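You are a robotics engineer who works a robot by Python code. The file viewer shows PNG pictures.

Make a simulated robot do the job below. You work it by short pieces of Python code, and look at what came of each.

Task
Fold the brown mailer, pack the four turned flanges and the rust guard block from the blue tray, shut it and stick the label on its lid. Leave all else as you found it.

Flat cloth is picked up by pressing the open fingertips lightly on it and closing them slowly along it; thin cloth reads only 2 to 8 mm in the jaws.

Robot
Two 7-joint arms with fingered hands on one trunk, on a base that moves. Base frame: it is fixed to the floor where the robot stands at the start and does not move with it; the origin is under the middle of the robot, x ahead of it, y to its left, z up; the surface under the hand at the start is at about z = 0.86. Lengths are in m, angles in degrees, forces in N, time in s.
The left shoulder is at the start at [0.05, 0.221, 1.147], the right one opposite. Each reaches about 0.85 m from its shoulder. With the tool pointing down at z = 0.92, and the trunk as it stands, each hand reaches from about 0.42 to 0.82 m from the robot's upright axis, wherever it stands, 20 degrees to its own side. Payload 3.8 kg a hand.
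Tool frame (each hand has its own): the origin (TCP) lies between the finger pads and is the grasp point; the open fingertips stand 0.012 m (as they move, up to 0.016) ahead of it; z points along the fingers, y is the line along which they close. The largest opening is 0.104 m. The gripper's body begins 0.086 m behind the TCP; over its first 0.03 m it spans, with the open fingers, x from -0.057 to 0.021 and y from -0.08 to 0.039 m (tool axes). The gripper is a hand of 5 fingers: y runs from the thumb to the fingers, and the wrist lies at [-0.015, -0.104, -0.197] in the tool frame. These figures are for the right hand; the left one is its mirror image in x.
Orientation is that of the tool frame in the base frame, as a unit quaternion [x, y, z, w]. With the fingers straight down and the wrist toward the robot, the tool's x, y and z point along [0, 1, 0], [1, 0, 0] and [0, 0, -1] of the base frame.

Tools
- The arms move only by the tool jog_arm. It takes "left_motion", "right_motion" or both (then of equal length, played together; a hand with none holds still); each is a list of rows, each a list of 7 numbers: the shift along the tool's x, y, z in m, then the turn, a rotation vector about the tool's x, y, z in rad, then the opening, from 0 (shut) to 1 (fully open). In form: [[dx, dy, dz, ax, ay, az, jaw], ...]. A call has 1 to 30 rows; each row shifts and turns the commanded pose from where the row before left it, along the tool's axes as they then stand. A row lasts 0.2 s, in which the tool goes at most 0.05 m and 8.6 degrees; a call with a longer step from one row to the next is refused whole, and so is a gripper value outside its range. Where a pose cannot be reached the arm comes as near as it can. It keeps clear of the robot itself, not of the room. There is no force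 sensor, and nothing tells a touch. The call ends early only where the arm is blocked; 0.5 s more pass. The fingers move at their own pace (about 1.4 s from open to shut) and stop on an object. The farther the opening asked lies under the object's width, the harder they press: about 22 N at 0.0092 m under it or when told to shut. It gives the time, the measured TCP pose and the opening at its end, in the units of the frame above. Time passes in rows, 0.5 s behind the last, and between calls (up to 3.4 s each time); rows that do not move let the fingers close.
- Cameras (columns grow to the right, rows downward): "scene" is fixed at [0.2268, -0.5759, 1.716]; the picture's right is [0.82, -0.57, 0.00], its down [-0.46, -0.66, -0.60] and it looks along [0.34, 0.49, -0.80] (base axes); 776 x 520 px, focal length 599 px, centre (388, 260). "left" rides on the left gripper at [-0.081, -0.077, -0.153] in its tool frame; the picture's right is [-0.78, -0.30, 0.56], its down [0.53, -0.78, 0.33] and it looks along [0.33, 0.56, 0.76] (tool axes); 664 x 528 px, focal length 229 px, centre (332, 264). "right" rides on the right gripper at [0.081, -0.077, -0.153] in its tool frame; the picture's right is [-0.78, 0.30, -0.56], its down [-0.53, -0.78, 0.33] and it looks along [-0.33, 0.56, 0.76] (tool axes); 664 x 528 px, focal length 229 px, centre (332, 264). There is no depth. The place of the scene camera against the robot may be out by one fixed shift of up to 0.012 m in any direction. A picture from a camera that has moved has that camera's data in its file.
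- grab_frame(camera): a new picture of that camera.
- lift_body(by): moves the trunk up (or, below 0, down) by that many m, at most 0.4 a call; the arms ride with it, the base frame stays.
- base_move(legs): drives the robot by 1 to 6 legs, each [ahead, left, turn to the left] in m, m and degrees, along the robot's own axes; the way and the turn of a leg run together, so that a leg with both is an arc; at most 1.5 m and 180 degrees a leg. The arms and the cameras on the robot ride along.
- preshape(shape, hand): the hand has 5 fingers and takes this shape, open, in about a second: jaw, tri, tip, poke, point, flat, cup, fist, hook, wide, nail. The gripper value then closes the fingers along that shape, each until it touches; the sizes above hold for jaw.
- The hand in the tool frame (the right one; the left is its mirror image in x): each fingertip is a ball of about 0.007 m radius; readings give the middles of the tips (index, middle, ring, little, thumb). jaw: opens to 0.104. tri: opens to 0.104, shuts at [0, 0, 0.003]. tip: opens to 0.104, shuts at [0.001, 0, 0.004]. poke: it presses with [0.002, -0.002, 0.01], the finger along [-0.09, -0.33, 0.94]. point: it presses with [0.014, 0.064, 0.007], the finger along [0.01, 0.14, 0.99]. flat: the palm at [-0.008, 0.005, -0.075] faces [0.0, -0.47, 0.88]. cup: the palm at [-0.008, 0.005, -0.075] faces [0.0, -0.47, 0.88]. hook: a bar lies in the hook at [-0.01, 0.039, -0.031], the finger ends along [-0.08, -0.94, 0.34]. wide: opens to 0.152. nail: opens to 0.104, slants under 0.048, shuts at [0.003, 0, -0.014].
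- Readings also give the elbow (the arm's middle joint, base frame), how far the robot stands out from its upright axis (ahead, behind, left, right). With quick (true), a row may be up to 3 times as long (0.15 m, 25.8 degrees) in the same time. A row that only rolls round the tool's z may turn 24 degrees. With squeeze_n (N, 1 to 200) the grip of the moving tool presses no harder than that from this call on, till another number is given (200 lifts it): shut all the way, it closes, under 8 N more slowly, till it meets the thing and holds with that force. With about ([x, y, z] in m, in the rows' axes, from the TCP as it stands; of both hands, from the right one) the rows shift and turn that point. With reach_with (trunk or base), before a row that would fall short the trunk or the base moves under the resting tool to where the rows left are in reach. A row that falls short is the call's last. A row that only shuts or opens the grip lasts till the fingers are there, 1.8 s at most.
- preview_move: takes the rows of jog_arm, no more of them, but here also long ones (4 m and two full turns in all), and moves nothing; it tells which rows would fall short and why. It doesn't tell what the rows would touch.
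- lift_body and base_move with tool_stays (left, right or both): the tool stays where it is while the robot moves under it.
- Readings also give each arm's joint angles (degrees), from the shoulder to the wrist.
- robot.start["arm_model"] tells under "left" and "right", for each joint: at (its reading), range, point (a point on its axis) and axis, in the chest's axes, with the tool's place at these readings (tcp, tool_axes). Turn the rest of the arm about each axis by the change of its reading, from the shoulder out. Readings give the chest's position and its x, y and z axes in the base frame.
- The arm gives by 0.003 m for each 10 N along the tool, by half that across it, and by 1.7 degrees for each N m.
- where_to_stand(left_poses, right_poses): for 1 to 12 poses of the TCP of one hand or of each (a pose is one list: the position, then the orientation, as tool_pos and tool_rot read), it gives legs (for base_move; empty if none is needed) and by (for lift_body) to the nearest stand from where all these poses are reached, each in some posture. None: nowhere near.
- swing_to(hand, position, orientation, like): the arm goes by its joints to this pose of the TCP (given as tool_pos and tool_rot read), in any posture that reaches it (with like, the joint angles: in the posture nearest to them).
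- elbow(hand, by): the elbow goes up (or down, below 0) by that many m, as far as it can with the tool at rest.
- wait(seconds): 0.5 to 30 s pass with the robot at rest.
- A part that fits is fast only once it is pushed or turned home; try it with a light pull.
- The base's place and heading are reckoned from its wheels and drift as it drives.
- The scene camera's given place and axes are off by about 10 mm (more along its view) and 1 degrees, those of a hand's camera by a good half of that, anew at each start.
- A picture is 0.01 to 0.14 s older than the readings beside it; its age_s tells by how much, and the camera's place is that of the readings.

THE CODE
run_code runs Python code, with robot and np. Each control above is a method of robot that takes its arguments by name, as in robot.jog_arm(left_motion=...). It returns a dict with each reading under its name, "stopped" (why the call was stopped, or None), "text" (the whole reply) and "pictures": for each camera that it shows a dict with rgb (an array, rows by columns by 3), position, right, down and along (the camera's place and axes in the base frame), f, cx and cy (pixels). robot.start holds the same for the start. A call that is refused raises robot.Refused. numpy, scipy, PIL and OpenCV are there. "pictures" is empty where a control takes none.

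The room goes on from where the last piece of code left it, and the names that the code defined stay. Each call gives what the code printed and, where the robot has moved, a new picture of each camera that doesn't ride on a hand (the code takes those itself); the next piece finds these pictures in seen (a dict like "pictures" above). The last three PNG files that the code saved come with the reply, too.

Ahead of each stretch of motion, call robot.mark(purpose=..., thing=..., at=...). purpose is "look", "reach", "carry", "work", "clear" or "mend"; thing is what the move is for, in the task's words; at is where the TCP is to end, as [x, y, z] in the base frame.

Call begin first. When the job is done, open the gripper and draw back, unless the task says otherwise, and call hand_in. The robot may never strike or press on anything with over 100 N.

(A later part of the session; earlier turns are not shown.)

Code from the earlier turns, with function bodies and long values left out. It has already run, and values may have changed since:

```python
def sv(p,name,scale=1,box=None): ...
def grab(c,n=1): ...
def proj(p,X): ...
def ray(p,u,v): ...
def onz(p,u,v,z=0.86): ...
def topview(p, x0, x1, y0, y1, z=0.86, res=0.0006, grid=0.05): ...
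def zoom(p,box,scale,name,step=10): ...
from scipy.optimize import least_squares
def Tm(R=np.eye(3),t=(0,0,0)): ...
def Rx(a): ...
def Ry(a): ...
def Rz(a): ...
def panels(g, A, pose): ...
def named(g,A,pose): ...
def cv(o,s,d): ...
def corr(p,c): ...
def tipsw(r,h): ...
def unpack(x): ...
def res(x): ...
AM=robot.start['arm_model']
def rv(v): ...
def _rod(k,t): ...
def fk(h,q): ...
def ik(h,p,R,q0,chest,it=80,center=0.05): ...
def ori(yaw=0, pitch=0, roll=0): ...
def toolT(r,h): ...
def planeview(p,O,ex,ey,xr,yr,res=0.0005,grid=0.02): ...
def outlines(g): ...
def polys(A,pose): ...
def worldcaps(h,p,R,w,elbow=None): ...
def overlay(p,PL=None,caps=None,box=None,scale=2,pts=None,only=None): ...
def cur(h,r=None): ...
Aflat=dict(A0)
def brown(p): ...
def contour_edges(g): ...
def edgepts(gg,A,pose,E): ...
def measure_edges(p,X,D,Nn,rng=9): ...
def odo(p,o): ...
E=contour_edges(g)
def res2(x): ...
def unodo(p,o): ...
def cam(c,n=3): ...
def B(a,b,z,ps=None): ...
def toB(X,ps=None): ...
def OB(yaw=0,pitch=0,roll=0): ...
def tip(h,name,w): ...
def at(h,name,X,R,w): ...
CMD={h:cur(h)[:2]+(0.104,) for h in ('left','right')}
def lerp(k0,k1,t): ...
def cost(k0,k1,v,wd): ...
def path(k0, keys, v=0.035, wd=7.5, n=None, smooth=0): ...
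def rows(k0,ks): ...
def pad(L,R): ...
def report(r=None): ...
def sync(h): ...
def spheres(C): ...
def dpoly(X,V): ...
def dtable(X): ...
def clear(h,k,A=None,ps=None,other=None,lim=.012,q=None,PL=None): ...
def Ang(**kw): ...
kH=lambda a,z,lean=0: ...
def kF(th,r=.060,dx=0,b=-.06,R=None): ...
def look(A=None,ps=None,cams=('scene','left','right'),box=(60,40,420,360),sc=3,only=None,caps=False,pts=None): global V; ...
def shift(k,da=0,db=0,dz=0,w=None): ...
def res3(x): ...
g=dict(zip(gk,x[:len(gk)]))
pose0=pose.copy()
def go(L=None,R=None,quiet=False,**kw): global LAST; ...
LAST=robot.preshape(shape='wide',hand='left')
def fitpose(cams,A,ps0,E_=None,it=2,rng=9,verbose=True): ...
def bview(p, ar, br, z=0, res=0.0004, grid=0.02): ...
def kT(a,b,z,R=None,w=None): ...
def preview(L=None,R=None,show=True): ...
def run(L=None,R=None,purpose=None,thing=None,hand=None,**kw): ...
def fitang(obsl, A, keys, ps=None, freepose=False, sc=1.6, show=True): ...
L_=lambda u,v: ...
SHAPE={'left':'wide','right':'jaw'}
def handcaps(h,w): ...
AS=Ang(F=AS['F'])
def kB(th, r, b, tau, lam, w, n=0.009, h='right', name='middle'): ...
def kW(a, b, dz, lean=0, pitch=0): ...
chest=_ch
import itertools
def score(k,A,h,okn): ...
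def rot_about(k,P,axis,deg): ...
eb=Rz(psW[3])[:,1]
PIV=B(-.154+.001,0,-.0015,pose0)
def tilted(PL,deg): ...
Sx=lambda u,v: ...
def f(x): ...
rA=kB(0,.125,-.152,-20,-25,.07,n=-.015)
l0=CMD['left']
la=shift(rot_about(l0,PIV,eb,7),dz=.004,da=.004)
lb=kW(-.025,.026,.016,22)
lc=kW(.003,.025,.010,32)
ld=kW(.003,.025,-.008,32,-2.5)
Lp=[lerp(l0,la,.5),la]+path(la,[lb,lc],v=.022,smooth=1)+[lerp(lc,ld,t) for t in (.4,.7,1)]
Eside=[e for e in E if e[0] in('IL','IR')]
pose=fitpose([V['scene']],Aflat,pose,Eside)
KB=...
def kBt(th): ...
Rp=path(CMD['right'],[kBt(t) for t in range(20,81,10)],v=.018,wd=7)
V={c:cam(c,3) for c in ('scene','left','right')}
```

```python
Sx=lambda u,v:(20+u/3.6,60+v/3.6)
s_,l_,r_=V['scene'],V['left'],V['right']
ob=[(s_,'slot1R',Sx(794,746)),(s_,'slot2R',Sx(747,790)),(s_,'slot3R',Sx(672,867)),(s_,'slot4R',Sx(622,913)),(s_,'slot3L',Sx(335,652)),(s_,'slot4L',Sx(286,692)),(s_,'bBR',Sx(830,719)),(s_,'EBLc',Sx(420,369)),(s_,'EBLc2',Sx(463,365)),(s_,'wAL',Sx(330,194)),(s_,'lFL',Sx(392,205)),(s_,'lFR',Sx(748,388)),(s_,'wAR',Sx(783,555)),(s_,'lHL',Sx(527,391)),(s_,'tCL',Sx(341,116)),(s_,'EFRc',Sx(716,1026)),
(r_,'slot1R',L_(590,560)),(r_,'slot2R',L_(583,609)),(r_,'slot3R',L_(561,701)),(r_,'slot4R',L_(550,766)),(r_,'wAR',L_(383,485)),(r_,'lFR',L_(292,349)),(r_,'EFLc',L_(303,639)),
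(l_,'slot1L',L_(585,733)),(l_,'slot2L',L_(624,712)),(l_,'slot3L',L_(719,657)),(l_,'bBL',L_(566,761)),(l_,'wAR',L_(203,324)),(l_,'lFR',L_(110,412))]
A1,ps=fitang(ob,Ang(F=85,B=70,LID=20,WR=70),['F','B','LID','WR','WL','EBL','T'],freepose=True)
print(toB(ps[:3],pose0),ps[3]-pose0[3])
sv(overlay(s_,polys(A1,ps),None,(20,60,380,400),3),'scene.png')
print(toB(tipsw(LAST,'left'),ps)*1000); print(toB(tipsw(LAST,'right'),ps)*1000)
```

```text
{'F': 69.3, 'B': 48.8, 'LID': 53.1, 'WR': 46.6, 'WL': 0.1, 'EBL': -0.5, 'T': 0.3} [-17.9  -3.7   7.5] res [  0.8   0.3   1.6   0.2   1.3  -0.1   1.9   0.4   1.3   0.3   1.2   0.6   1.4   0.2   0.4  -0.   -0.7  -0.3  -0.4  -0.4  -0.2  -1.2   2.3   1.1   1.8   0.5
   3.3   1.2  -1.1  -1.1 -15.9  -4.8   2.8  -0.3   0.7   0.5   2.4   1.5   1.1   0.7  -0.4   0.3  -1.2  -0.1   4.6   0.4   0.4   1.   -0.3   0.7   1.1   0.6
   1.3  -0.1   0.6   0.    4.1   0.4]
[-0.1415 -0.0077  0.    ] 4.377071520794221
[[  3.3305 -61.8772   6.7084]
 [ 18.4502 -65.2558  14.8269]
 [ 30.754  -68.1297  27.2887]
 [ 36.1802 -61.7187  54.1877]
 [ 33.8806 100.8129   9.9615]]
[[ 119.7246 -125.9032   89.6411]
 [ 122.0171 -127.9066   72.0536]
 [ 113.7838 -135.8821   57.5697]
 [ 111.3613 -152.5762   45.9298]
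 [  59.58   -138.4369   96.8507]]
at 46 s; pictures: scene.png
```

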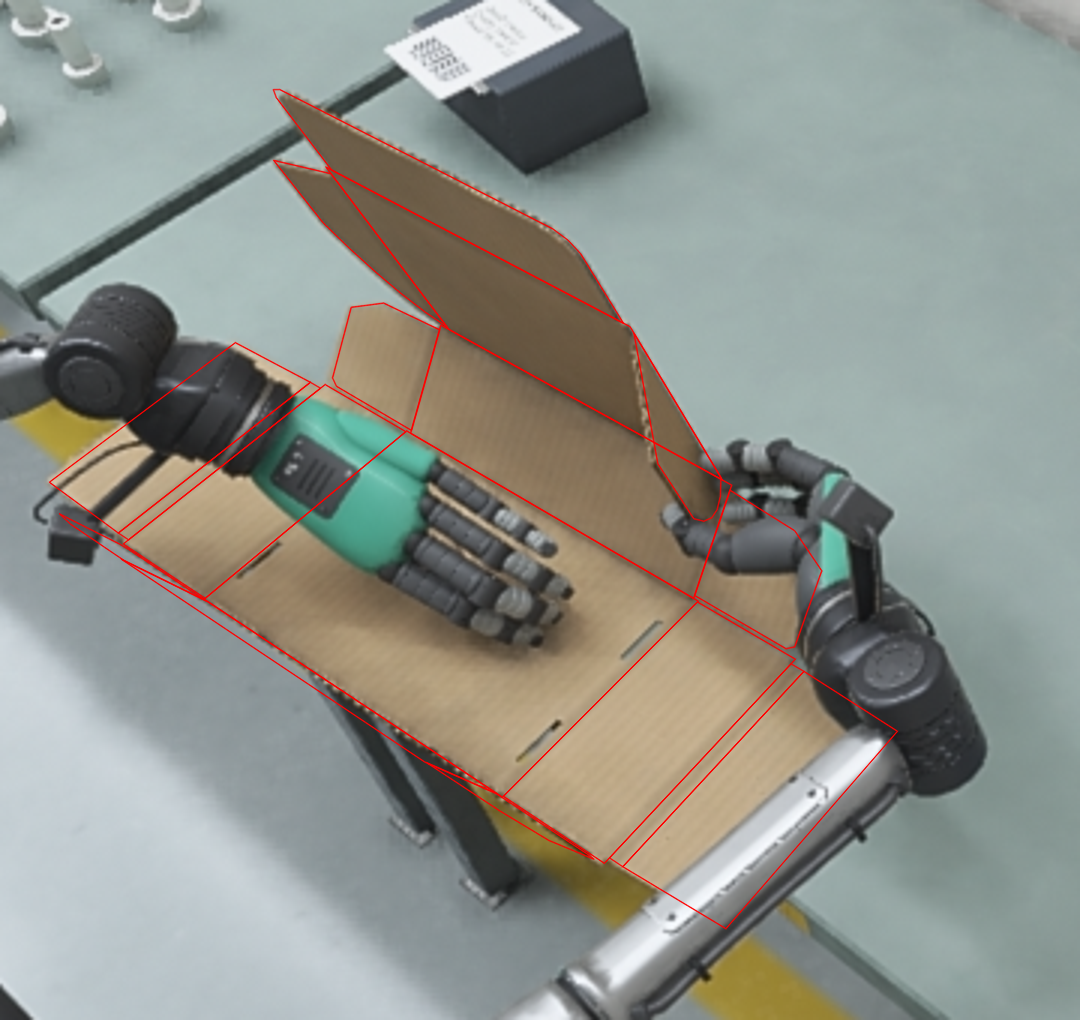

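```python
pose=ps.copy(); A1['F']=80
S8=cam('scene',8)
caps=[c for c in worldcaps('right',cur('right')[0],cur('right')[1],.058) if c[0][:-1] in('index','middle','ring','little')]
a=overlay(S8,None,None,(220,180,310,300),8); b=overlay(S8,polys(A1,pose),caps,(220,180,310,300),8,only=['B','EBR','WR','LID'])
sv(np.hstack([a,b]),'a.png')
X,r,nm=spheres(caps); PL=polys(A1,pose)
for pn in ('B','EBR','WR','LID'):
    d=dpoly(X,PL[pn])-r; print(pn,{n:round(min(d[i] for i in range(len(d)) if nm[i]==n)*1000) for n in dict.fromkeys(nm)})
```

```text
B {'index1': 47, 'index2': 31, 'index3': 28, 'middle1': 42, 'middle2': 21, 'middle3': 17, 'ring1': 43, 'ring2': 22, 'ring3': 14, 'little1': 56, 'little2': 40, 'little3': 30}
EBR {'index1': 36, 'index2': 29, 'index3': 29, 'middle1': 20, 'middle2': 13, 'middle3': 14, 'ring1': 3, 'ring2': -2, 'ring3': 0, 'little1': 0, 'little2': -8, 'little3': -7}
WR {'index1': 31, 'index2': 12, 'index3': 1, 'middle1': 39, 'middle2': 13, 'middle3': -1, 'ring1': 40, 'ring2': 16, 'ring3': 5, 'little1': 52, 'little2': 36, 'little3': 27}
LID {'index1': 38, 'index2': 17, 'index3': 7, 'middle1': 46, 'middle2': 22, 'middle3': 13, 'ring1': 49, 'ring2': 29, 'ring3': 22, 'little1': 64, 'little2': 49, 'little3': 40}
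at 46 s; pictures: a.png
```

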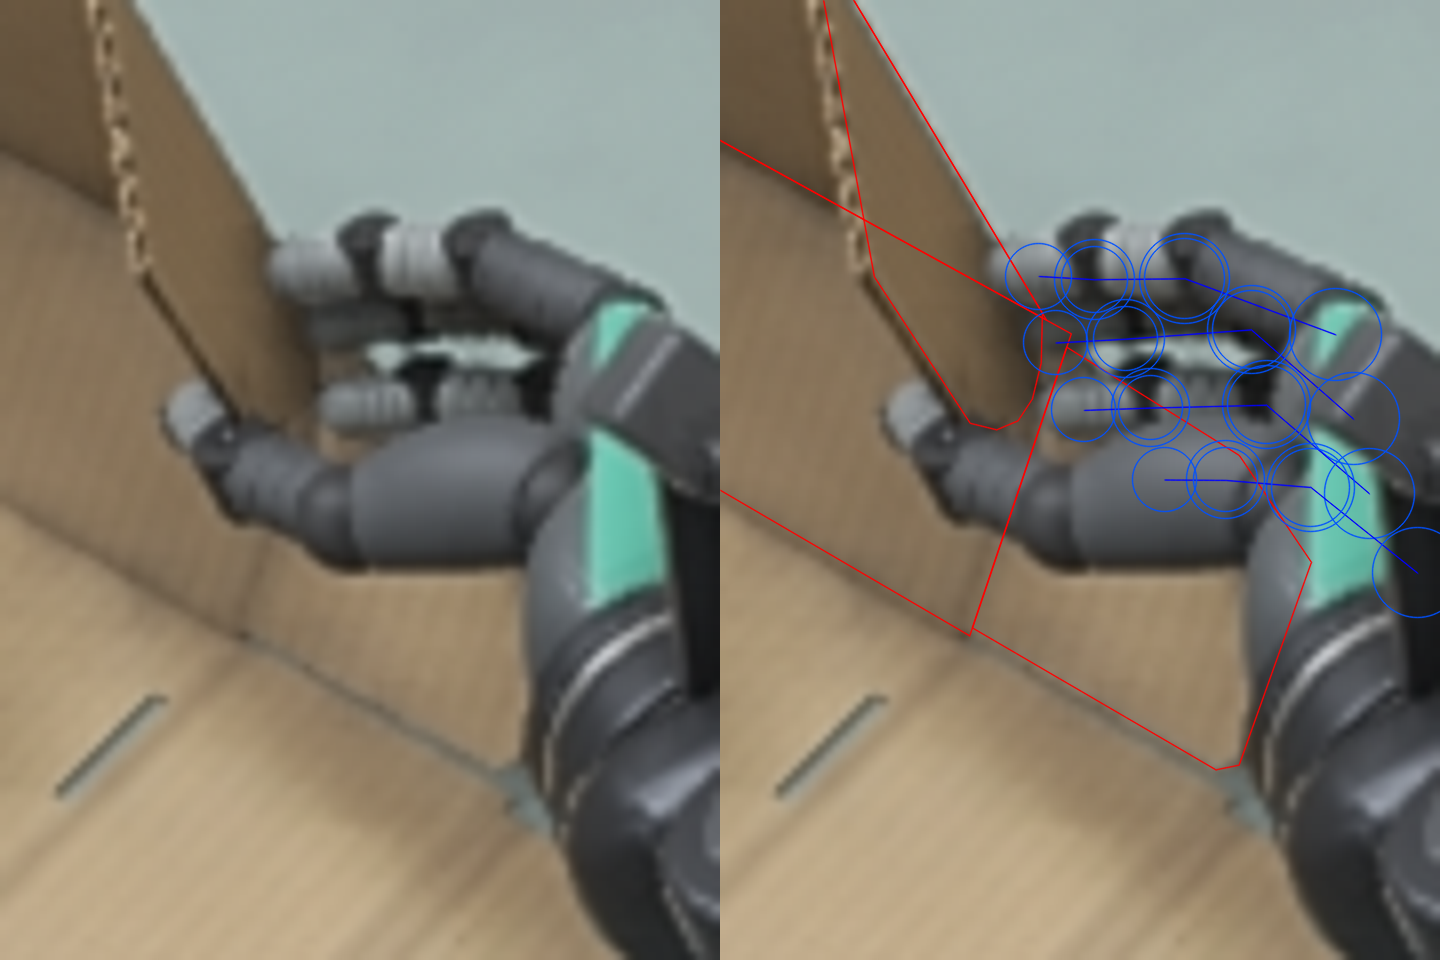

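```python
def inpanel(X,pn,A,ps=None):
    T=panels(g,A,pose if ps is None else ps)[pn]; return (np.asarray(X)-T[:3,3])@T[:3,:3]
def onpanel(pn,A,x,ps=None):
    T=panels(g,A,pose if ps is None else ps)[pn]; return T[:3,:3]@np.asarray(x,float)+T[:3,3]
tr=tipsw(LAST,'right'); print(inpanel(tr,'WR',A1)*1000)
def kWing(Bd,Ld,Wd,thh,tau,lam,w,xa=.042,xb=-.014):
    A=dict(A1); A.update(B=Bd,LID=Ld,WR=Wd)
    R=kB(thh,0,0,tau,lam,w)[1]
    return at('right','index',onpanel('WR',A,(xa,xb,-.0085)),R,w),A
seq=[(49,45,40,80,15,15,.045,.036,-.010),(54,33,30,82,18,10,.05,.042,-.012),(62,24,22,84,20,8,.055,.048,-.014),(72,22,20,90,20,8,.055,.05,-.014),(82,22,20,98,20,8,.055,.05,-.014),(90,22,20,104,20,8,.055,.05,-.014)]
print(toB(cur('right')[0])*1000,toB(CMD['right'][0])*1000)
for s in seq:
    k,A=kWing(*s); print(s[:3],(toB(k[0])*1000).round(),clear('right',k,A,other=cur('left'),lim=.006),'||',clear('left',cur('left'),A,lim=.01))
```

```text
[[ 35.1491 -11.0606  -7.885 ]
 [ 17.4668 -13.4422  -8.3905]
 [  4.9918 -26.9458  -6.5997]
 [ -5.8985 -41.8811 -15.4535]
 [ 54.6055 -61.357   22.4164]]
[  84.5752 -137.3506   91.4   ] [  82.5987 -129.2025   86.5643]
(49, 45, 40) [  99. -138.   94.] EBR:little3,-6 WR:thumb1,0 || base:index3,-1 F:cam,-4 EFL:cam,-2 table:index3,0
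(54, 33, 30) [  97. -138.  103.] EBR:little3,0 WR:index3,1 || base:index3,-1 F:cam,-4 EFL:cam,-2 table:index3,0
(62, 24, 22) [  88. -139.  114.] WR:index3,2 || base:index3,-1 F:cam,-4 EFL:cam,-2 table:index3,0
(72, 22, 20) [  70. -138.  118.] WR:index3,2 || base:index3,-1 F:cam,-4 EFL:cam,-2 table:index3,0
(82, 22, 20) [  49. -138.  115.] WR:index3,2 || base:index3,-1 F:cam,-4 EFL:cam,-2 table:index3,0
(90, 22, 20) [  33. -138.  111.] WR:middle3,1 || base:index3,-1 F:cam,-4 EFL:cam,-2 table:index3,0
at 46 s; pictures: none, as the robot has not moved
```

```python
Rp=path(CMD['right'],[kWing(*s)[0] for s in seq[:3]],v=.012)
run(None,Rp,'mend','back wall of the mailer')
print(LAST['right_fingertips']); print(toB(tipsw(LAST,'left'))[[0,4]]*1000)
look(kWing(*seq[2])[1],cams=('scene','right'),box=(20,60,380,400),sc=3)
```

```text
left tcp [29.8 15.7 -3.3] err [-2.6 -3.3 11.7] rot [-2.9 -0.  -1. ] w 0.1514 q [ 18  24 -36 105  45 -56 -68]
right tcp [  86.6 -140.3  115. ] err [-1.1 -1.8  1.1] rot [-0.2 -0.6 -0.3] w 0.0563 q [ 25  21  -3  79  86 -74  14]
t 47.6 stopped None chest z 1.2511
[[0.0067, 0.037, 0.0043], [-0.0111, 0.034, 0.0024], [-0.0269, 0.0351, -0.0001], [-0.0419, 0.0373, -0.0128], [0.0001, -0.0354, 0.0033]]
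[[  4.4591 -64.423    7.2035]
 [ 33.7463  99.5602  10.3012]]
at 48 s; pictures: scene, scene.png, right.png
```

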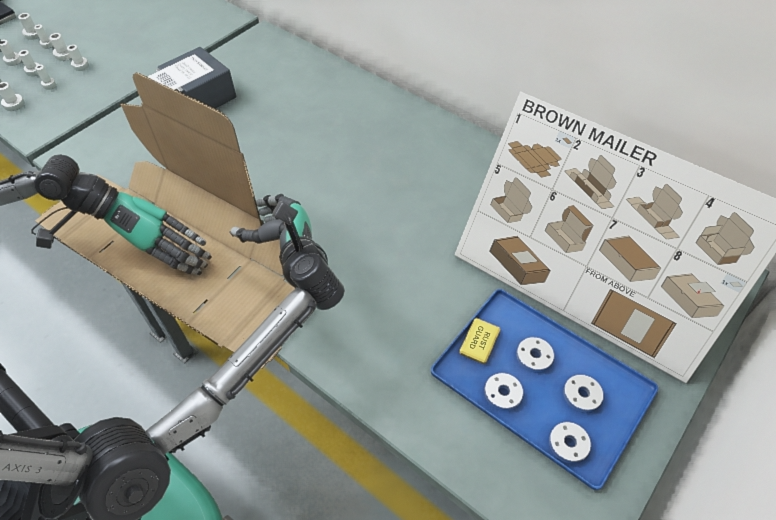

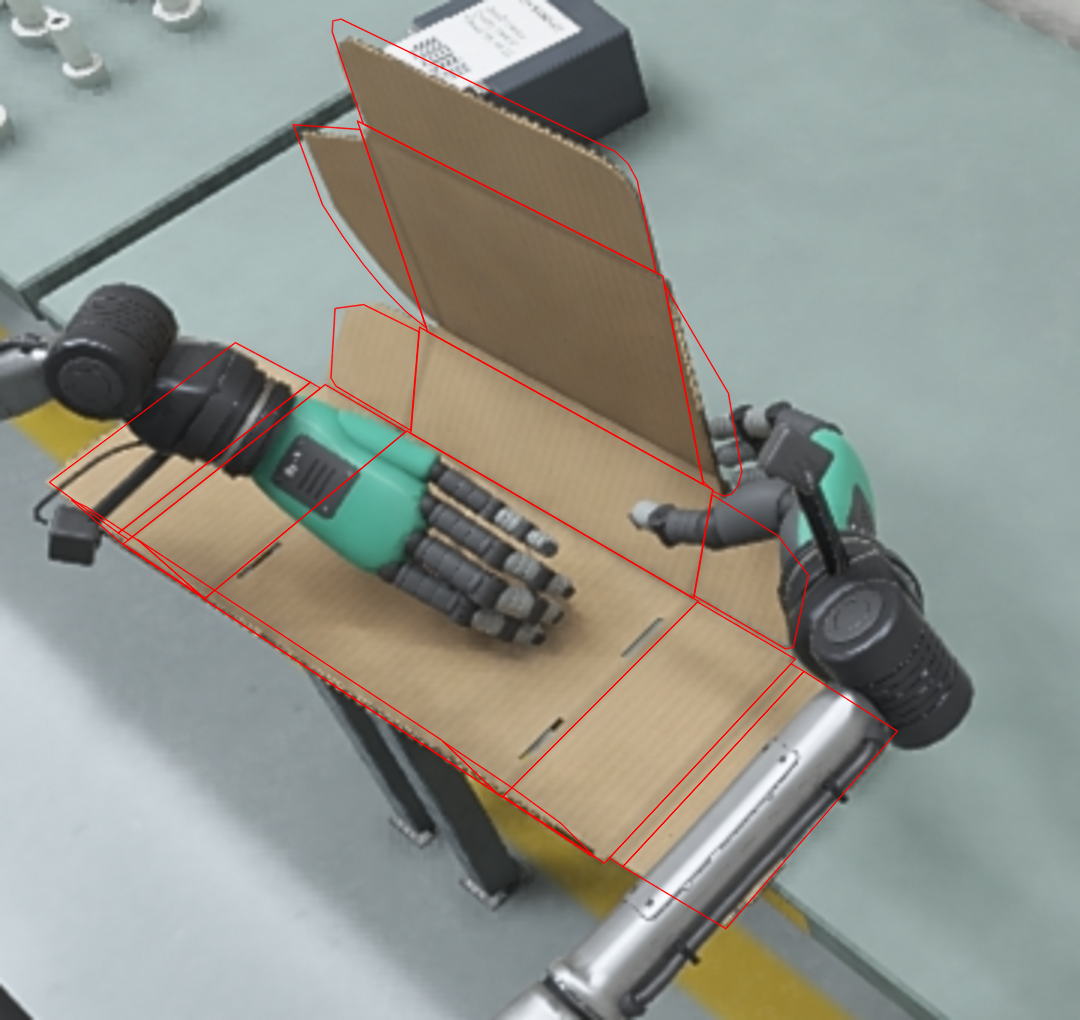

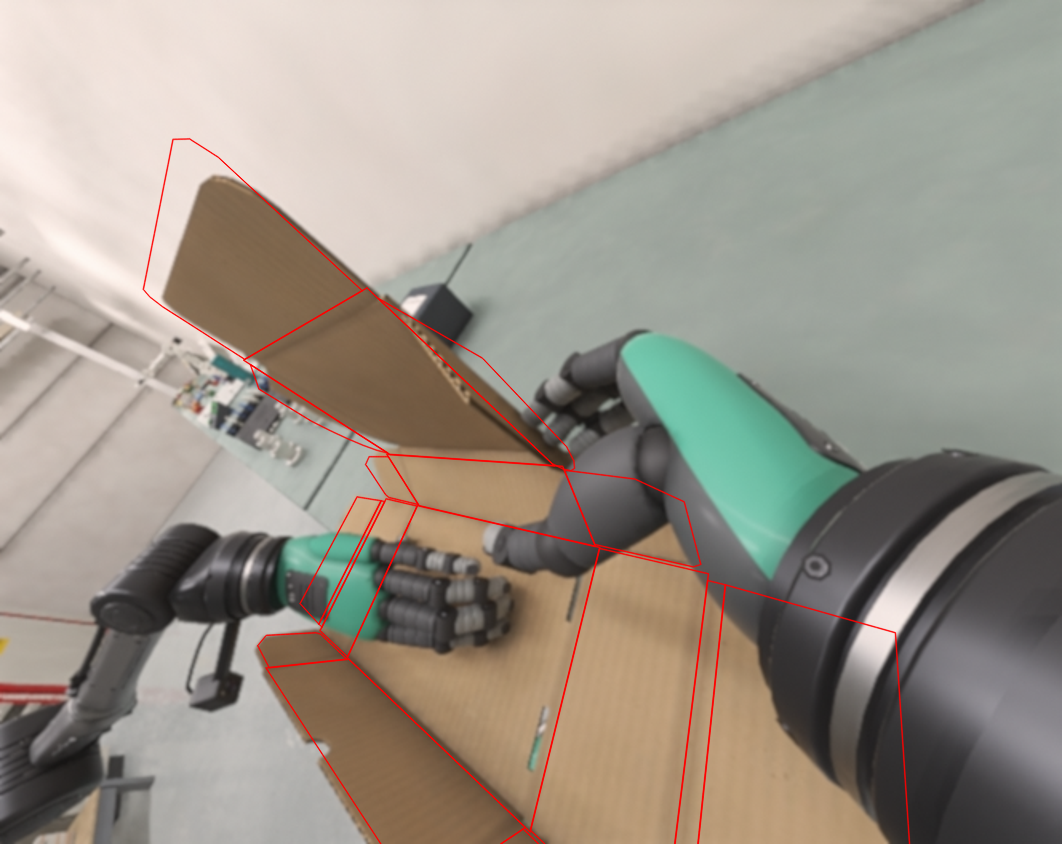

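```python
Sx=lambda u,v:(20+u/3,60+v/3)
s_,r_=V['scene'],V['right']
ob=[(s_,'wAL',Sx(301,133)),(s_,'lFL',Sx(364,134)),(s_,'lFR',Sx(664,277)),(s_,'lHL',Sx(437,326)),(s_,'EBLc',Sx(347,307)),(r_,'wAR',L_(468,400)),(r_,'lFR',L_(384,297)),(r_,'lHL',L_(395,449))]
A2,_=fitang(ob,kWing(*seq[2])[1],['B','LID','WR'])
print(inpanel(tipsw(LAST,'right'),'WR',A2)*1000)
xw=inpanel(tipsw(LAST,'right')[0],'WR',A2)
R0=CMD['right']
def kRot(k,deg): return rot_about(k,B(g['D2'],0,0),Rz(pose[3])[:,1],-deg)
for d in (10,20,30,35):
    A=dict(A2); A['B']+=d; print(A['B'],clear('right',kRot(R0,d),A,other=cur('left'),lim=.006),'||',clear('left',cur('left'),A,lim=.012))
```

```text
{'B': 52.9, 'LID': 36.3, 'WR': 36.7} [] res [ 0.1 -0.9 -0.3 -1.9  1.   2.1  1.9  1.2 -0.2  0.1  0.3  0.3 -2.1 -0.8  2.5  0. ]
[[ 55.5004 -15.5058  -7.3281]
 [ 39.8559 -24.5438  -9.0638]
 [ 25.7616 -30.5058 -13.8499]
 [ 15.6429 -42.0835 -26.2877]
 [ 58.8147 -68.1026  42.7609]]
62.850379026515334 WR:index3,-1 || base:index3,-2 F:cam,-4 EFL:cam,-2 table:index3,0
72.85037902651533 WR:index3,-1 || base:index3,-2 F:cam,-4 EFL:cam,-2 table:index3,0
82.85037902651533 WR:index3,-1 || base:index3,-2 F:cam,-4 EFL:cam,-2 table:index3,0
87.85037902651533 WR:index3,-1 || base:index3,-2 F:cam,-4 LID:j6,11 EFL:cam,-2 WL:j6,8 table:index3,0
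at 48 s; pictures: none, as the robot has not moved
```

```python
Rp=[kRot(R0,d) for d in (5,11,17,23,28,32)]
run(None,Rp,'work','back wall of the mailer')
print(LAST['right_fingertips']); print(toB(tipsw(LAST,'left'))[[0,4]]*1000)
A=dict(A2); A['B']+=32
look(A,cams=('scene','right'),box=(20,60,380,400),sc=3)
```

```text
left tcp [29.7 15.4 -3.2] err [-2.7 -3.6 11.8] rot [-3.1  0.  -0.9] w 0.1514 q [ 18  24 -36 105  45 -56 -68]
right tcp [  23.4 -141.4  101. ] err [-2.9 -2.8  0.7] rot [-0.3 -0.7 -0.4] w 0.055 q [  6  15   9  91  98 -69 -24]
t 49.3 stopped None chest z 1.2511
[[0.0049, 0.0337, 0.0044], [-0.0111, 0.034, 0.0024], [-0.0269, 0.0351, -0.0001], [-0.0419, 0.0373, -0.0128], [0.0001, -0.0354, 0.0033]]
[[  4.4638 -64.7108   7.5116]
 [ 33.5312  99.3189  10.1981]]
at 49 s; pictures: scene, scene.png, right.png
```

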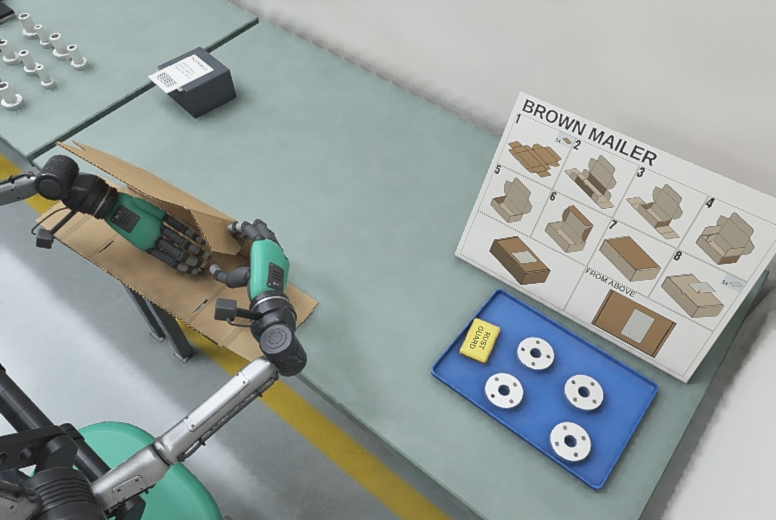

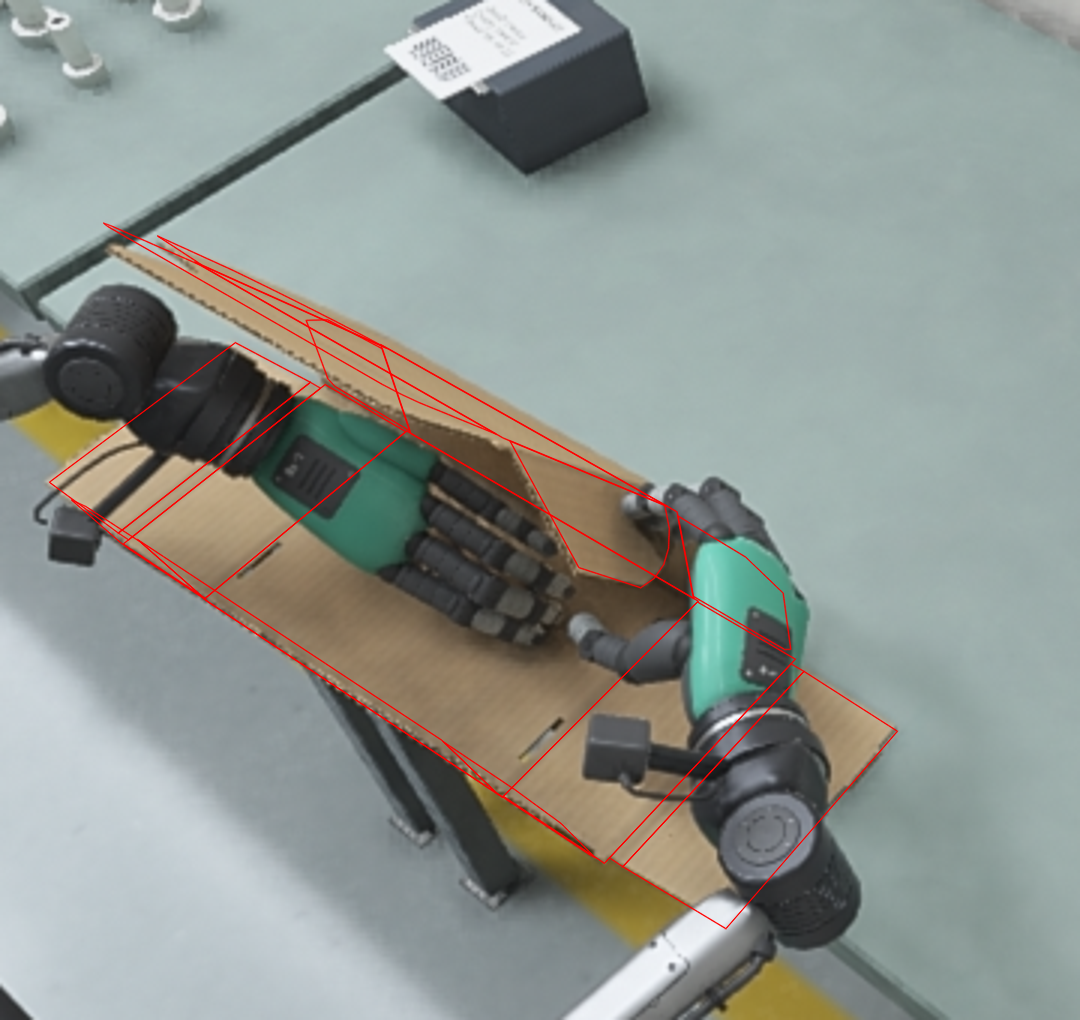

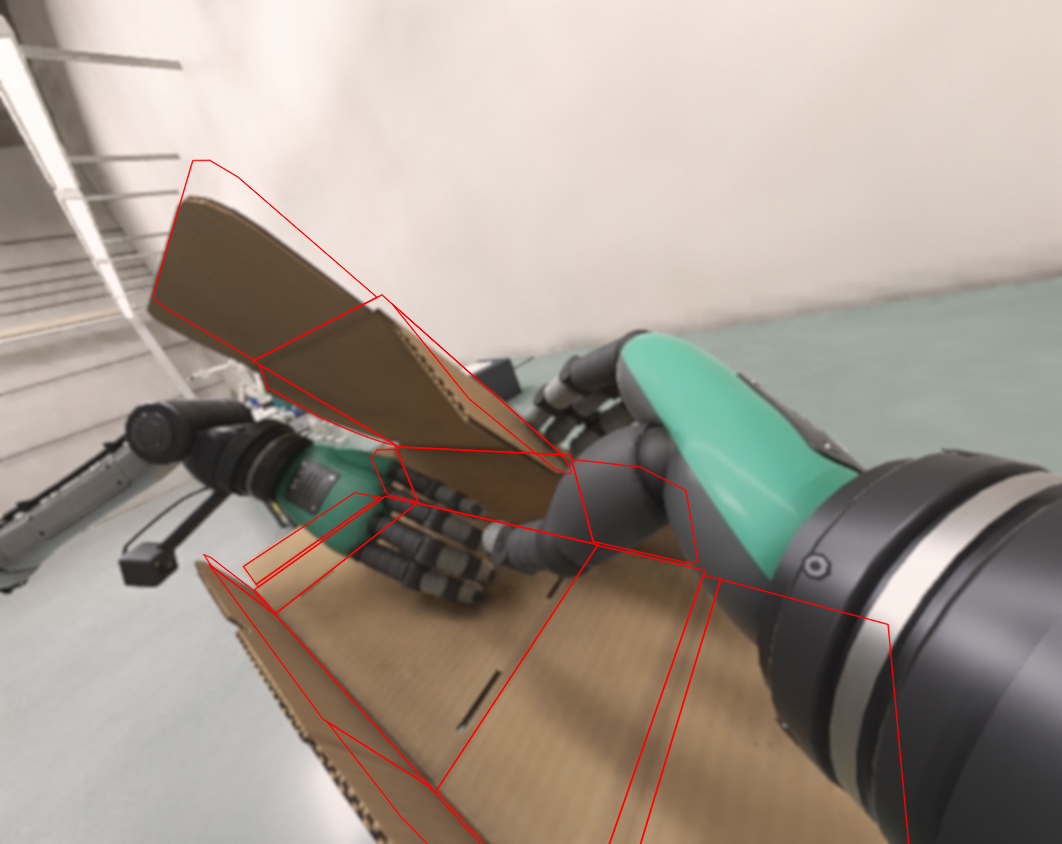

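```python
Rp=[kRot(R0,24),kRot(R0,16),kRot(R0,8),shift(kRot(R0,0),db=-.006),shift(kRot(R0,-8),db=-.018),shift(kRot(R0,-14),db=-.04),shift(kRot(R0,-18),db=-.07)]
run(None,Rp,'clear','back wall of the mailer')
print(toB(tipsw(LAST,'left'))[[0,4]]*1000)
look(Ang(F=80,B=50,LID=20,WR=15),cams=('scene','right'),box=(20,60,380,400),sc=3)
```

```text
left tcp [29.9 15.3 -3. ] err [-2.5 -3.7 12. ] rot [-3.1  0.  -0.9] w 0.1514 q [ 18  24 -36 105  44 -56 -68]
right tcp [ 121.5 -208.4  106.6] err [-1.1  0.1  0.4] rot [-0.  -0.1  0.2] w 0.0554 q [ 46  24  -8  48  85 -86  17]
t 51.8 stopped None chest z 1.2511
[[  4.0938 -64.0996   7.0544]
 [ 33.7172  99.2452  10.3981]]
at 52 s; pictures: scene, scene.png, right.png
```

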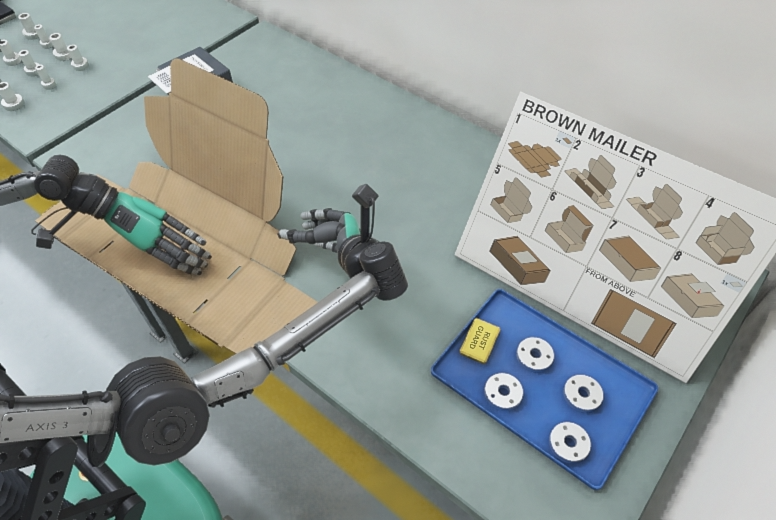

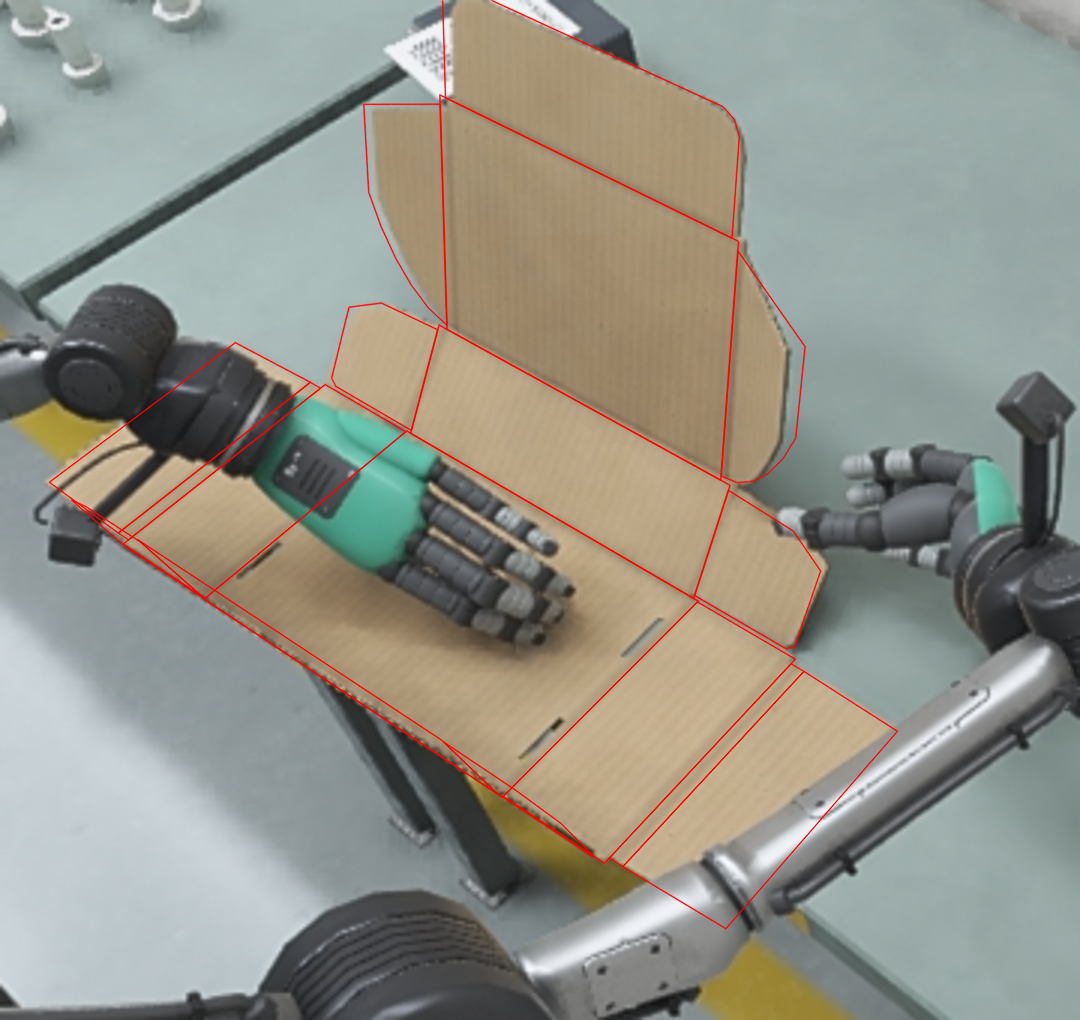

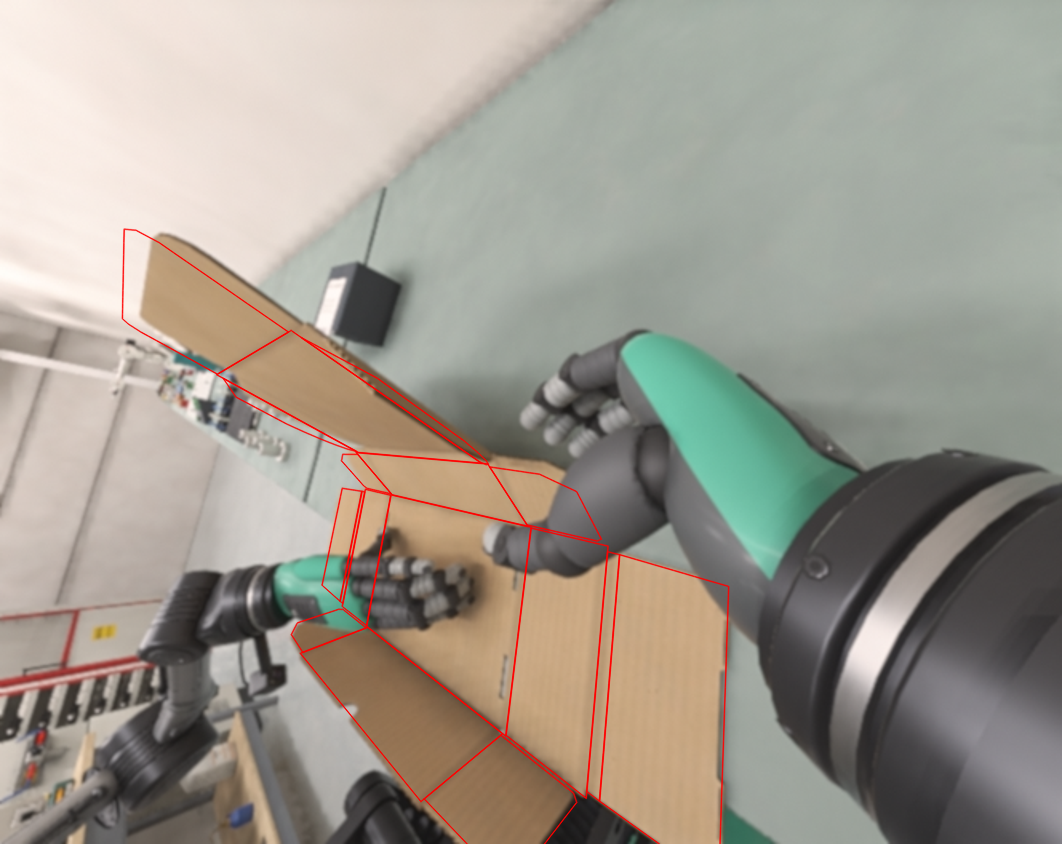

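```python
g['Lt']=.0625
s_,r_=V['scene'],V['right']
ob=[(s_,'wAL',Sx(373,110)),(s_,'lFL',Sx(446,103)),(s_,'lFR',Sx(747,243)),(s_,'lHL',Sx(447,328)),(s_,'EBRc',Sx(828,567)),(s_,'wAR',Sx(787,347)),(r_,'wAR',L_(376,392)),(r_,'lFR',L_(304,324)),(r_,'lHL',L_(361,451))]
AS,_=fitang(ob,Ang(F=82,B=48,LID=22,WR=27),['B','LID','WR'])
pose_now=pose.copy()
psT=pose0.copy(); psT[3]=pose0[3]-1.5; psT[:3]=B(-.099,-.005,0,pose0); pose=psT
def mind(h,k,A,pn,names):
    X,r,nm=spheres([c for c in worldcaps(h,*k) if c[0][:-1] in names]); return (dpoly(X,polys(A,pose)[pn])-r).min()
def kP(a,yaw): 
    k=kW(a,.018,.006,20); return rot_about(k,B(a,.10,0),[0,0,1],yaw)
s=least_squares(lambda x:[1000*(mind('left',kP(*x),AS,'B',['thumb'])-.0005),1000*(mind('left',kP(*x),AS,'B',['index','middle','ring','little'])-.0005)],[.07,-8.],x_scale=[.001,.3]); print(s.x,s.fun)
kpush=kP(*s.x); print(clear('left',kpush,AS))
o=[]
for r,b,tau,lam,w in itertools.product((.056,.062,.068),(-.106,-.10),(5,12,20),(12,20,28),(.03,.045,.06)):
    sc=[]
    for th in (48,125):
        A=dict(AS); A['B']=th; A['LID']=22 if th<100 else 5
        sc.append(score(kB(th,r,b,tau,lam,w),A,'right',['index3','middle3','ring3']))
    m=min(sc); o.append((round(m[0]*1000,1),r,b,tau,lam,w,m[1],str(m[2])))
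o.sort(reverse=True); [print(x) for x in o[:14]]
pose=pose_now
```

```text
{'B': 44.4, 'LID': 25.6, 'WR': 25.6} [] res [ 0.  -1.2  1.  -1.9 -0.2 -0.1  2.9  0.7 -0.7  1.2  1.8  1.4 -1.9 -0.4 -0.2  0.6  1.6 -1.3]
[ 0.0818 -4.3162] [-0. -0.]
base:index3,4 B:ring3,0 table:index3,6
(np.float64(1.6), 0.068, -0.106, 12, 20, 0.06, 'table', 'little1')
(np.float64(0.4), 0.062, -0.106, 20, 20, 0.06, 'WR', 'thumb1')
(np.float64(-1.9), 0.068, -0.1, 12, 20, 0.06, 'EBR', 'palm')
(np.float64(-1.9), 0.056, -0.1, 20, 20, 0.06, 'table', 'little1')
(np.float64(-1.9), 0.056, -0.106, 20, 20, 0.06, 'table', 'little1')
(np.float64(-2.5), 0.062, -0.106, 20, 28, 0.06, 'table', 'little1')
(np.float64(-2.8), 0.056, -0.106, 20, 12, 0.03, 'table', 'little1')
(np.float64(-2.9), 0.062, -0.106, 12, 20, 0.06, 'table', 'little1')
(np.float64(-3.0), 0.068, -0.106, 12, 20, 0.045, 'WR', 'thumb1')
(np.float64(-3.0), 0.062, -0.1, 12, 20, 0.06, 'EBR', 'palm')
(np.float64(-3.0), 0.056, -0.106, 20, 12, 0.045, 'EBR', 'palm')
(np.float64(-3.1), 0.068, -0.1, 12, 28, 0.06, 'table', 'little1')
(np.float64(-3.1), 0.068, -0.106, 12, 28, 0.06, 'table', 'little1')
(np.float64(-3.5), 0.068, -0.106, 12, 12, 0.045, 'EBR', 'palm')
at 52 s; pictures: none, as the robot has not moved
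```

```python
pose=psT
for th,ld in ((45,25),(80,25),(125,5)):
    o=[]; A=dict(AS); A['B']=th; A['LID']=ld
    for tau,lam,w in itertools.product((8,15,22,29),(0,8,16,24),(.06,.075,.09)):
        m=score(kB(th,.063,-.105,tau,lam,w),A,'right',['index3','middle3','ring3']); o.append((round(m[0]*1000,1),tau,lam,w,m[1],str(m[2])))
    o.sort(reverse=True); print(th,o[:9])
pose=pose_now
```

```text
45 [(np.float64(1.3), 22, 24, 0.09, 'WR', 'thumb0'), (np.float64(-1.2), 22, 24, 0.075, 'WR', 'thumb1'), (np.float64(-1.2), 15, 24, 0.09, 'EBR', 'palm'), (np.float64(-2.3), 22, 16, 0.09, 'EBR', 'palm'), (np.float64(-2.4), 15, 24, 0.075, 'table', 'little1'), (np.float64(-3.8), 15, 16, 0.06, 'EBR', 'palm'), (np.float64(-3.8), 8, 24, 0.09, 'table', 'little1'), (np.float64(-4.1), 22, 8, 0.075, 'EBR', 'palm'), (np.float64(-4.6), 29, 0, 0.075, 'WR', 'thumb0')]
80 [(np.float64(4.9), 8, 24, 0.06, 'EBR', 'palm'), (np.float64(2.3), 15, 24, 0.075, 'EBR', 'palm'), (np.float64(1.4), 8, 24, 0.075, 'EBR', 'palm'), (np.float64(1.3), 22, 24, 0.09, 'WR', 'thumb0'), (np.float64(1.1), 15, 24, 0.06, 'WR', 'thumb1'), (np.float64(-1.2), 22, 24, 0.075, 'WR', 'thumb1'), (np.float64(-1.2), 15, 24, 0.09, 'EBR', 'palm'), (np.float64(-2.3), 22, 16, 0.09, 'EBR', 'palm'), (np.float64(-2.5), 8, 24, 0.09, 'EBR', 'palm')]
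125 [(np.float64(6.6), 22, 24, 0.075, 'WR', 'thumb0'), (np.float64(6.1), 15, 24, 0.06, 'EBR', 'palm'), (np.float64(4.9), 8, 24, 0.06, 'EBR', 'palm'), (np.float64(4.0), 29, 24, 0.09, 'WR', 'thumb0'), (np.float64(3.6), 29, 16, 0.09, 'LID', 'index2'), (np.float64(3.6), 22, 24, 0.09, 'EBR', 'palm'), (np.float64(3.5), 29, 8, 0.075, 'LID', 'index2'), (np.float64(3.0), 29, 8, 0.06, 'WR', 'thumb0'), (np.float64(2.9), 22, 24, 0.06, 'WR', 'thumb0')]
at 52 s; pictures: none, as the robot has not moved
```

```python
pose=psT
rng=np.random.default_rng(0)
_cache={}
def sph_local(h,w):
    key=(h,round(w,4),SHAPE[h])
    if key not in _cache:
        X,r,nm=spheres(handcaps(h,w)); _cache[key]=(X,r,np.array(nm))
    return _cache[key]
def score2(h,k,PL,contact,Xc,other=None):
    X,r,nm=sph_local(h,k[2]); X=X@k[1].T+k[0]
    allow=np.clip(.008-.25*np.linalg.norm(X-Xc,axis=1),0,1)   # near the touching tip less clearance is asked
    best=(1,'','')
    for pn,Vp in PL.items():
        d=dpoly(X,Vp)-r+allow; j=d.argmin()
        if d[j]<best[0]: best=(d[j],pn,str(nm[j]))
    d=dtable(X)-r; j=d.argmin()
    if d[j]<best[0]: best=(d[j],'table',str(nm[j]))
    if other is not None:
        Y,r2=other; d=np.linalg.norm(X[:,None]-Y[None],axis=-1)-r[:,None]-r2[None]-.01
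        if d.min()<best[0]: best=(d.min(),'hand',str(nm[d.min(1).argmin()]))
    return best
def wallpt(th,r,b,n=.009):
    t=np.radians(th); return B(g['D2']+r*np.cos(t)+n*np.sin(t),b,r*np.sin(t)-n*np.cos(t))
SH=lambda h: chest()[1]+chest()[0]@AM[h]['P'][1]
for th,ld in ((45,25),(85,25),(126,8)):
    A=dict(AS); A['B']=th; A['LID']=ld; PL={k:v for k,v in polys(A,pose).items() if k in('B','LID','EBR','WR','SR','IR','base','EFR')}
    for name,w in (('thumb',.104),('thumb',.07)):
        o=[]; Xc=wallpt(th,.06,-.09)
        for yaw in range(-20,121,20):
          for pit in range(-30,71,20):
            for rol in range(-30,91,20):
                k=at('right',name,Xc,OB(yaw,pit,rol),w); wr=k[0]+k[1]@[-.015,-.104,-.197]; dd=np.linalg.norm(wr-SH('right'))
                if dd>.69: continue
                s=score2('right',k,PL,name,Xc); o.append((round(float(s[0])*1000,1),yaw,pit,rol,round(float(dd),3),s[1],s[2]))
        o.sort(key=lambda x:(-min(x[0],6),x[4])); print(th,name,w,o[:6])
pose=pose_now
```

```text
45 thumb 0.104 [(4.5, 20, 10, 70, 0.673, 'LID', 'thumb1'), (0.5, 20, 30, 70, 0.673, 'LID', 'thumb1'), (-0.0, 120, -10, -30, 0.544, 'B', 'thumb3'), (-0.1, 120, 10, -30, 0.574, 'B', 'thumb3'), (-0.2, 100, 10, -30, 0.542, 'B', 'thumb3'), (-0.4, 20, 10, 50, 0.627, 'LID', 'thumb1')]
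45 thumb 0.07 [(1.4, 20, 10, 70, 0.661, 'B', 'thumb1'), (0.7, 40, 10, 50, 0.671, 'LID', 'thumb1'), (-0.2, 120, 10, -30, 0.582, 'B', 'thumb3'), (-0.7, 120, -10, -30, 0.549, 'B', 'thumb3'), (-1.4, 100, 30, -30, 0.568, 'LID', 'ring3'), (-2.3, 20, 30, 70, 0.666, 'B', 'thumb1')]
85 thumb 0.104 [(6.5, -20, -10, 30, 0.519, 'B', 'thumb1'), (8.7, -20, -10, 10, 0.543, 'B', 'thumb1'), (10.0, 0, -10, 30, 0.554, 'B', 'thumb1'), (10.0, 0, -10, 10, 0.557, 'B', 'thumb3'), (9.6, 0, -10, 50, 0.562, 'B', 'thumb1'), (10.0, 0, -10, -10, 0.571, 'B', 'thumb3')]
85 thumb 0.07 [(6.8, 0, -10, 30, 0.537, 'B', 'thumb1'), (7.2, 0, -10, 10, 0.541, 'B', 'thumb1'), (6.5, 0, -10, 50, 0.545, 'B', 'thumb1'), (7.2, 0, -10, -10, 0.555, 'B', 'thumb1'), (7.8, 20, -10, 10, 0.557, 'B', 'thumb1'), (7.8, -20, -10, -10, 0.565, 'B', 'thumb1')]
126 thumb 0.104 [(10.0, -20, 10, 30, 0.438, 'B', 'thumb3'), (8.3, 0, 30, 30, 0.438, 'WR', 'j6'), (9.0, -20, 10, 50, 0.449, 'B', 'thumb1'), (10.0, -20, 10, 10, 0.455, 'B', 'thumb3'), (10.0, 0, 10, 10, 0.46, 'B', 'thumb3'), (10.0, 20, 10, -10, 0.465, 'B', 'thumb3')]
126 thumb 0.07 [(9.3, -20, 10, 30, 0.426, 'B', 'thumb1'), (10.0, -20, 10, 10, 0.443, 'B', 'thumb3'), (10.0, 0, 10, 10, 0.445, 'B', 'thumb3'), (7.1, 20, 10, -10, 0.45, 'LID', 'cam'), (10.0, 0, 10, 30, 0.453, 'B', 'thumb3'), (8.5, -20, -10, 50, 0.46, 'B', 'thumb1')]
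at 52 s; pictures: none, as the robot has not moved
```

```python
pose=psT
ktar=kpush
pose=pose_now
l0=CMD['left']
# same attitude and height as for the push, above where the hand is now
d=ktar[0]-l0[0]; d[2]=0
l1=(ktar[0]-Rz(16.3)[:,0]*(d@Rz(16.3)[:,0]),ktar[1],.104)
print(toB(l1[0]),d@Rz(16.3)[:,0],clear('left',l1,AS),'|',clear('left',(l1[0]+Rz(16.3)[:,0]*.05,l1[1],.104),AS))
Lp=[shift(l0,dz=.009),shift(lerp(l0,l1,.45),dz=.010),l1]
r0=CMD['right']
r1=at('right','thumb',B(.095,-.245,.05),OB(18,10,58),.104)
print(clear('right',r1,AS),'|',clear('right',(r1[0]+Rz(16.3)[:,0]*.05,r1[1],.104),AS))
Rp=path(r0,[shift(r0,db=-.035,dz=-.005),r1],smooth=1)
for k in Rp: print(clear('right',k,AS),end=' / ')
run(Lp,Rp,'mend','brown mailer',hand='left')
robot.mark(purpose='mend',thing='brown mailer',at=(l1[0]+Rz(16.3)[:,0]*.05).tolist())
LAST=robot.base_move(legs=[[0.05,0,0]]); print(LAST['robot x, y, heading'],LAST['stopped']); report()
look(AS,cams=('scene','right'),box=(20,40,420,400),sc=2.7)
```

```text
[0.0322 0.0165 0.001 ] 0.09428313440152149 base:index3,4 table:index3,6 | base:index3,4 B:thumb3,-5 table:index3,6
 | 
 /  /  /  /  /  /  / preview(7 rows): right hand would fall short: row 6, 7 (row 6: the arm is stretched; short by 0.006 m and 3.0 degrees; the last pose is in reach with the trunk moved by -0.1 m; with reach_with the robot looks for a place from which the rows are in reach)
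Traceback (most recent call last):
  File "code48", line 16, in <module>
    run(Lp,Rp,'mend','brown mailer',hand='left')
    ~~~^^^^^^^^^^^^^^^^^^^^^^^^^^^^^^^^^^^^^^^^^
  File "code24", line 10, in run
    if not preview(L,R,False): raise RuntimeError('not in reach')
                               ^^^^^^^^^^^^^^^^^^^^^^^^^^^^^^^^^^
RuntimeError: not in reach
at 52 s; pictures: scene
```

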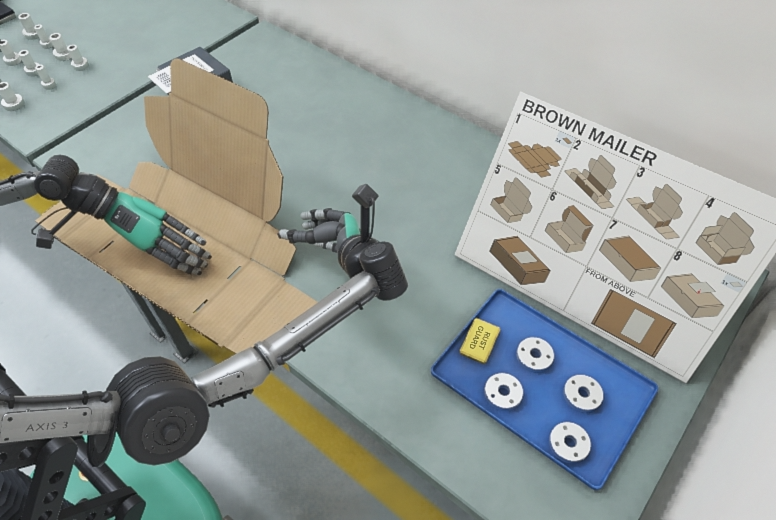

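```python
pose=psT; fw=Rz(16.3)[:,0]
def dd(h,k,fwd=0): return round(float(np.linalg.norm(k[0]+k[1]@np.array([-.015 if h=='right' else .015,-.104,-.197])-SH(h)-fw*fwd)),3)
rin=[at('right','thumb',B(.125,-.225,.034),OB(2,10,56),.104),at('right','thumb',B(.138,-.16,.03),OB(14,10,58),.104),at('right','thumb',wallpt(45,.06,-.092,.015),OB(20,10,62),.104)]
for k in rin: print(dd('right',k,.07),clear('right',k,AS))
r1=(rin[0][0]-fw*.07,rin[0][1],.104)
pose=pose_now
print(dd('right',r1),clear('right',r1,AS))
l1b=(l1[0]-fw*.012,l1[1],.104); print(clear('left',l1b,AS))
Lp=[shift(l0,dz=.009),shift(lerp(l0,l1b,.45),dz=.010),l1b]
Rp=path(r0,[shift(r0,db=-.035,dz=-.005),r1],smooth=1)
for k in Rp: print(clear('right',k,AS),end=' / ')
run(Lp,Rp,'mend','brown mailer',hand='left')
robot.mark(purpose='mend',thing='brown mailer',at=(l1b[0]+fw*.07).tolist())
LAST=robot.base_move(legs=[[0.07,0,0]]); print(LAST['robot x, y, heading'],LAST['stopped']); report()
look(AS,cams=('scene','right'),box=(20,40,420,400),sc=2.7)
```

```text
0.552 
0.586 EBR:thumb1,8
0.598 B:thumb1,5 LID:thumb1,5 EBR:thumb1,10 WR:thumb1,7
0.552 
base:index3,4 table:index3,6
 /  /  /  /  /  /  / left tcp [21.7 17.   2.1] err [ 1.5 -0.6  1.1] rot [ 0.4 -0.1  0.1] w 0.1514 q [ 24  22 -36 101  52 -69 -64]
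right tcp [ 133.  -238.9   44.6] err [ 1.1 -2.7 -0.7] rot [-0.2 -0.3  0.1] w 0.0946 q [ 24  23   2  67  87 -59 -17]
t 53.9 stopped None chest z 1.25
[-0.0845, 0.0707, 16.3] None
left tcp [88.7 12.1  1.5] err [68.5 -5.4  0.5] rot [ 0.4 -0.1  0.2] w 0.1514 q [ 24  22 -36 101  52 -69 -64]
right tcp [ 202.7 -244.4   44.7] err [70.8 -8.2 -0.6] rot [-0.1 -0.4  0. ] w 0.0946 q [ 24  23   2  66  87 -59 -17]
t 58.4 stopped None chest z 1.2512
at 60 s; pictures: scene, scene.png, right.png
```

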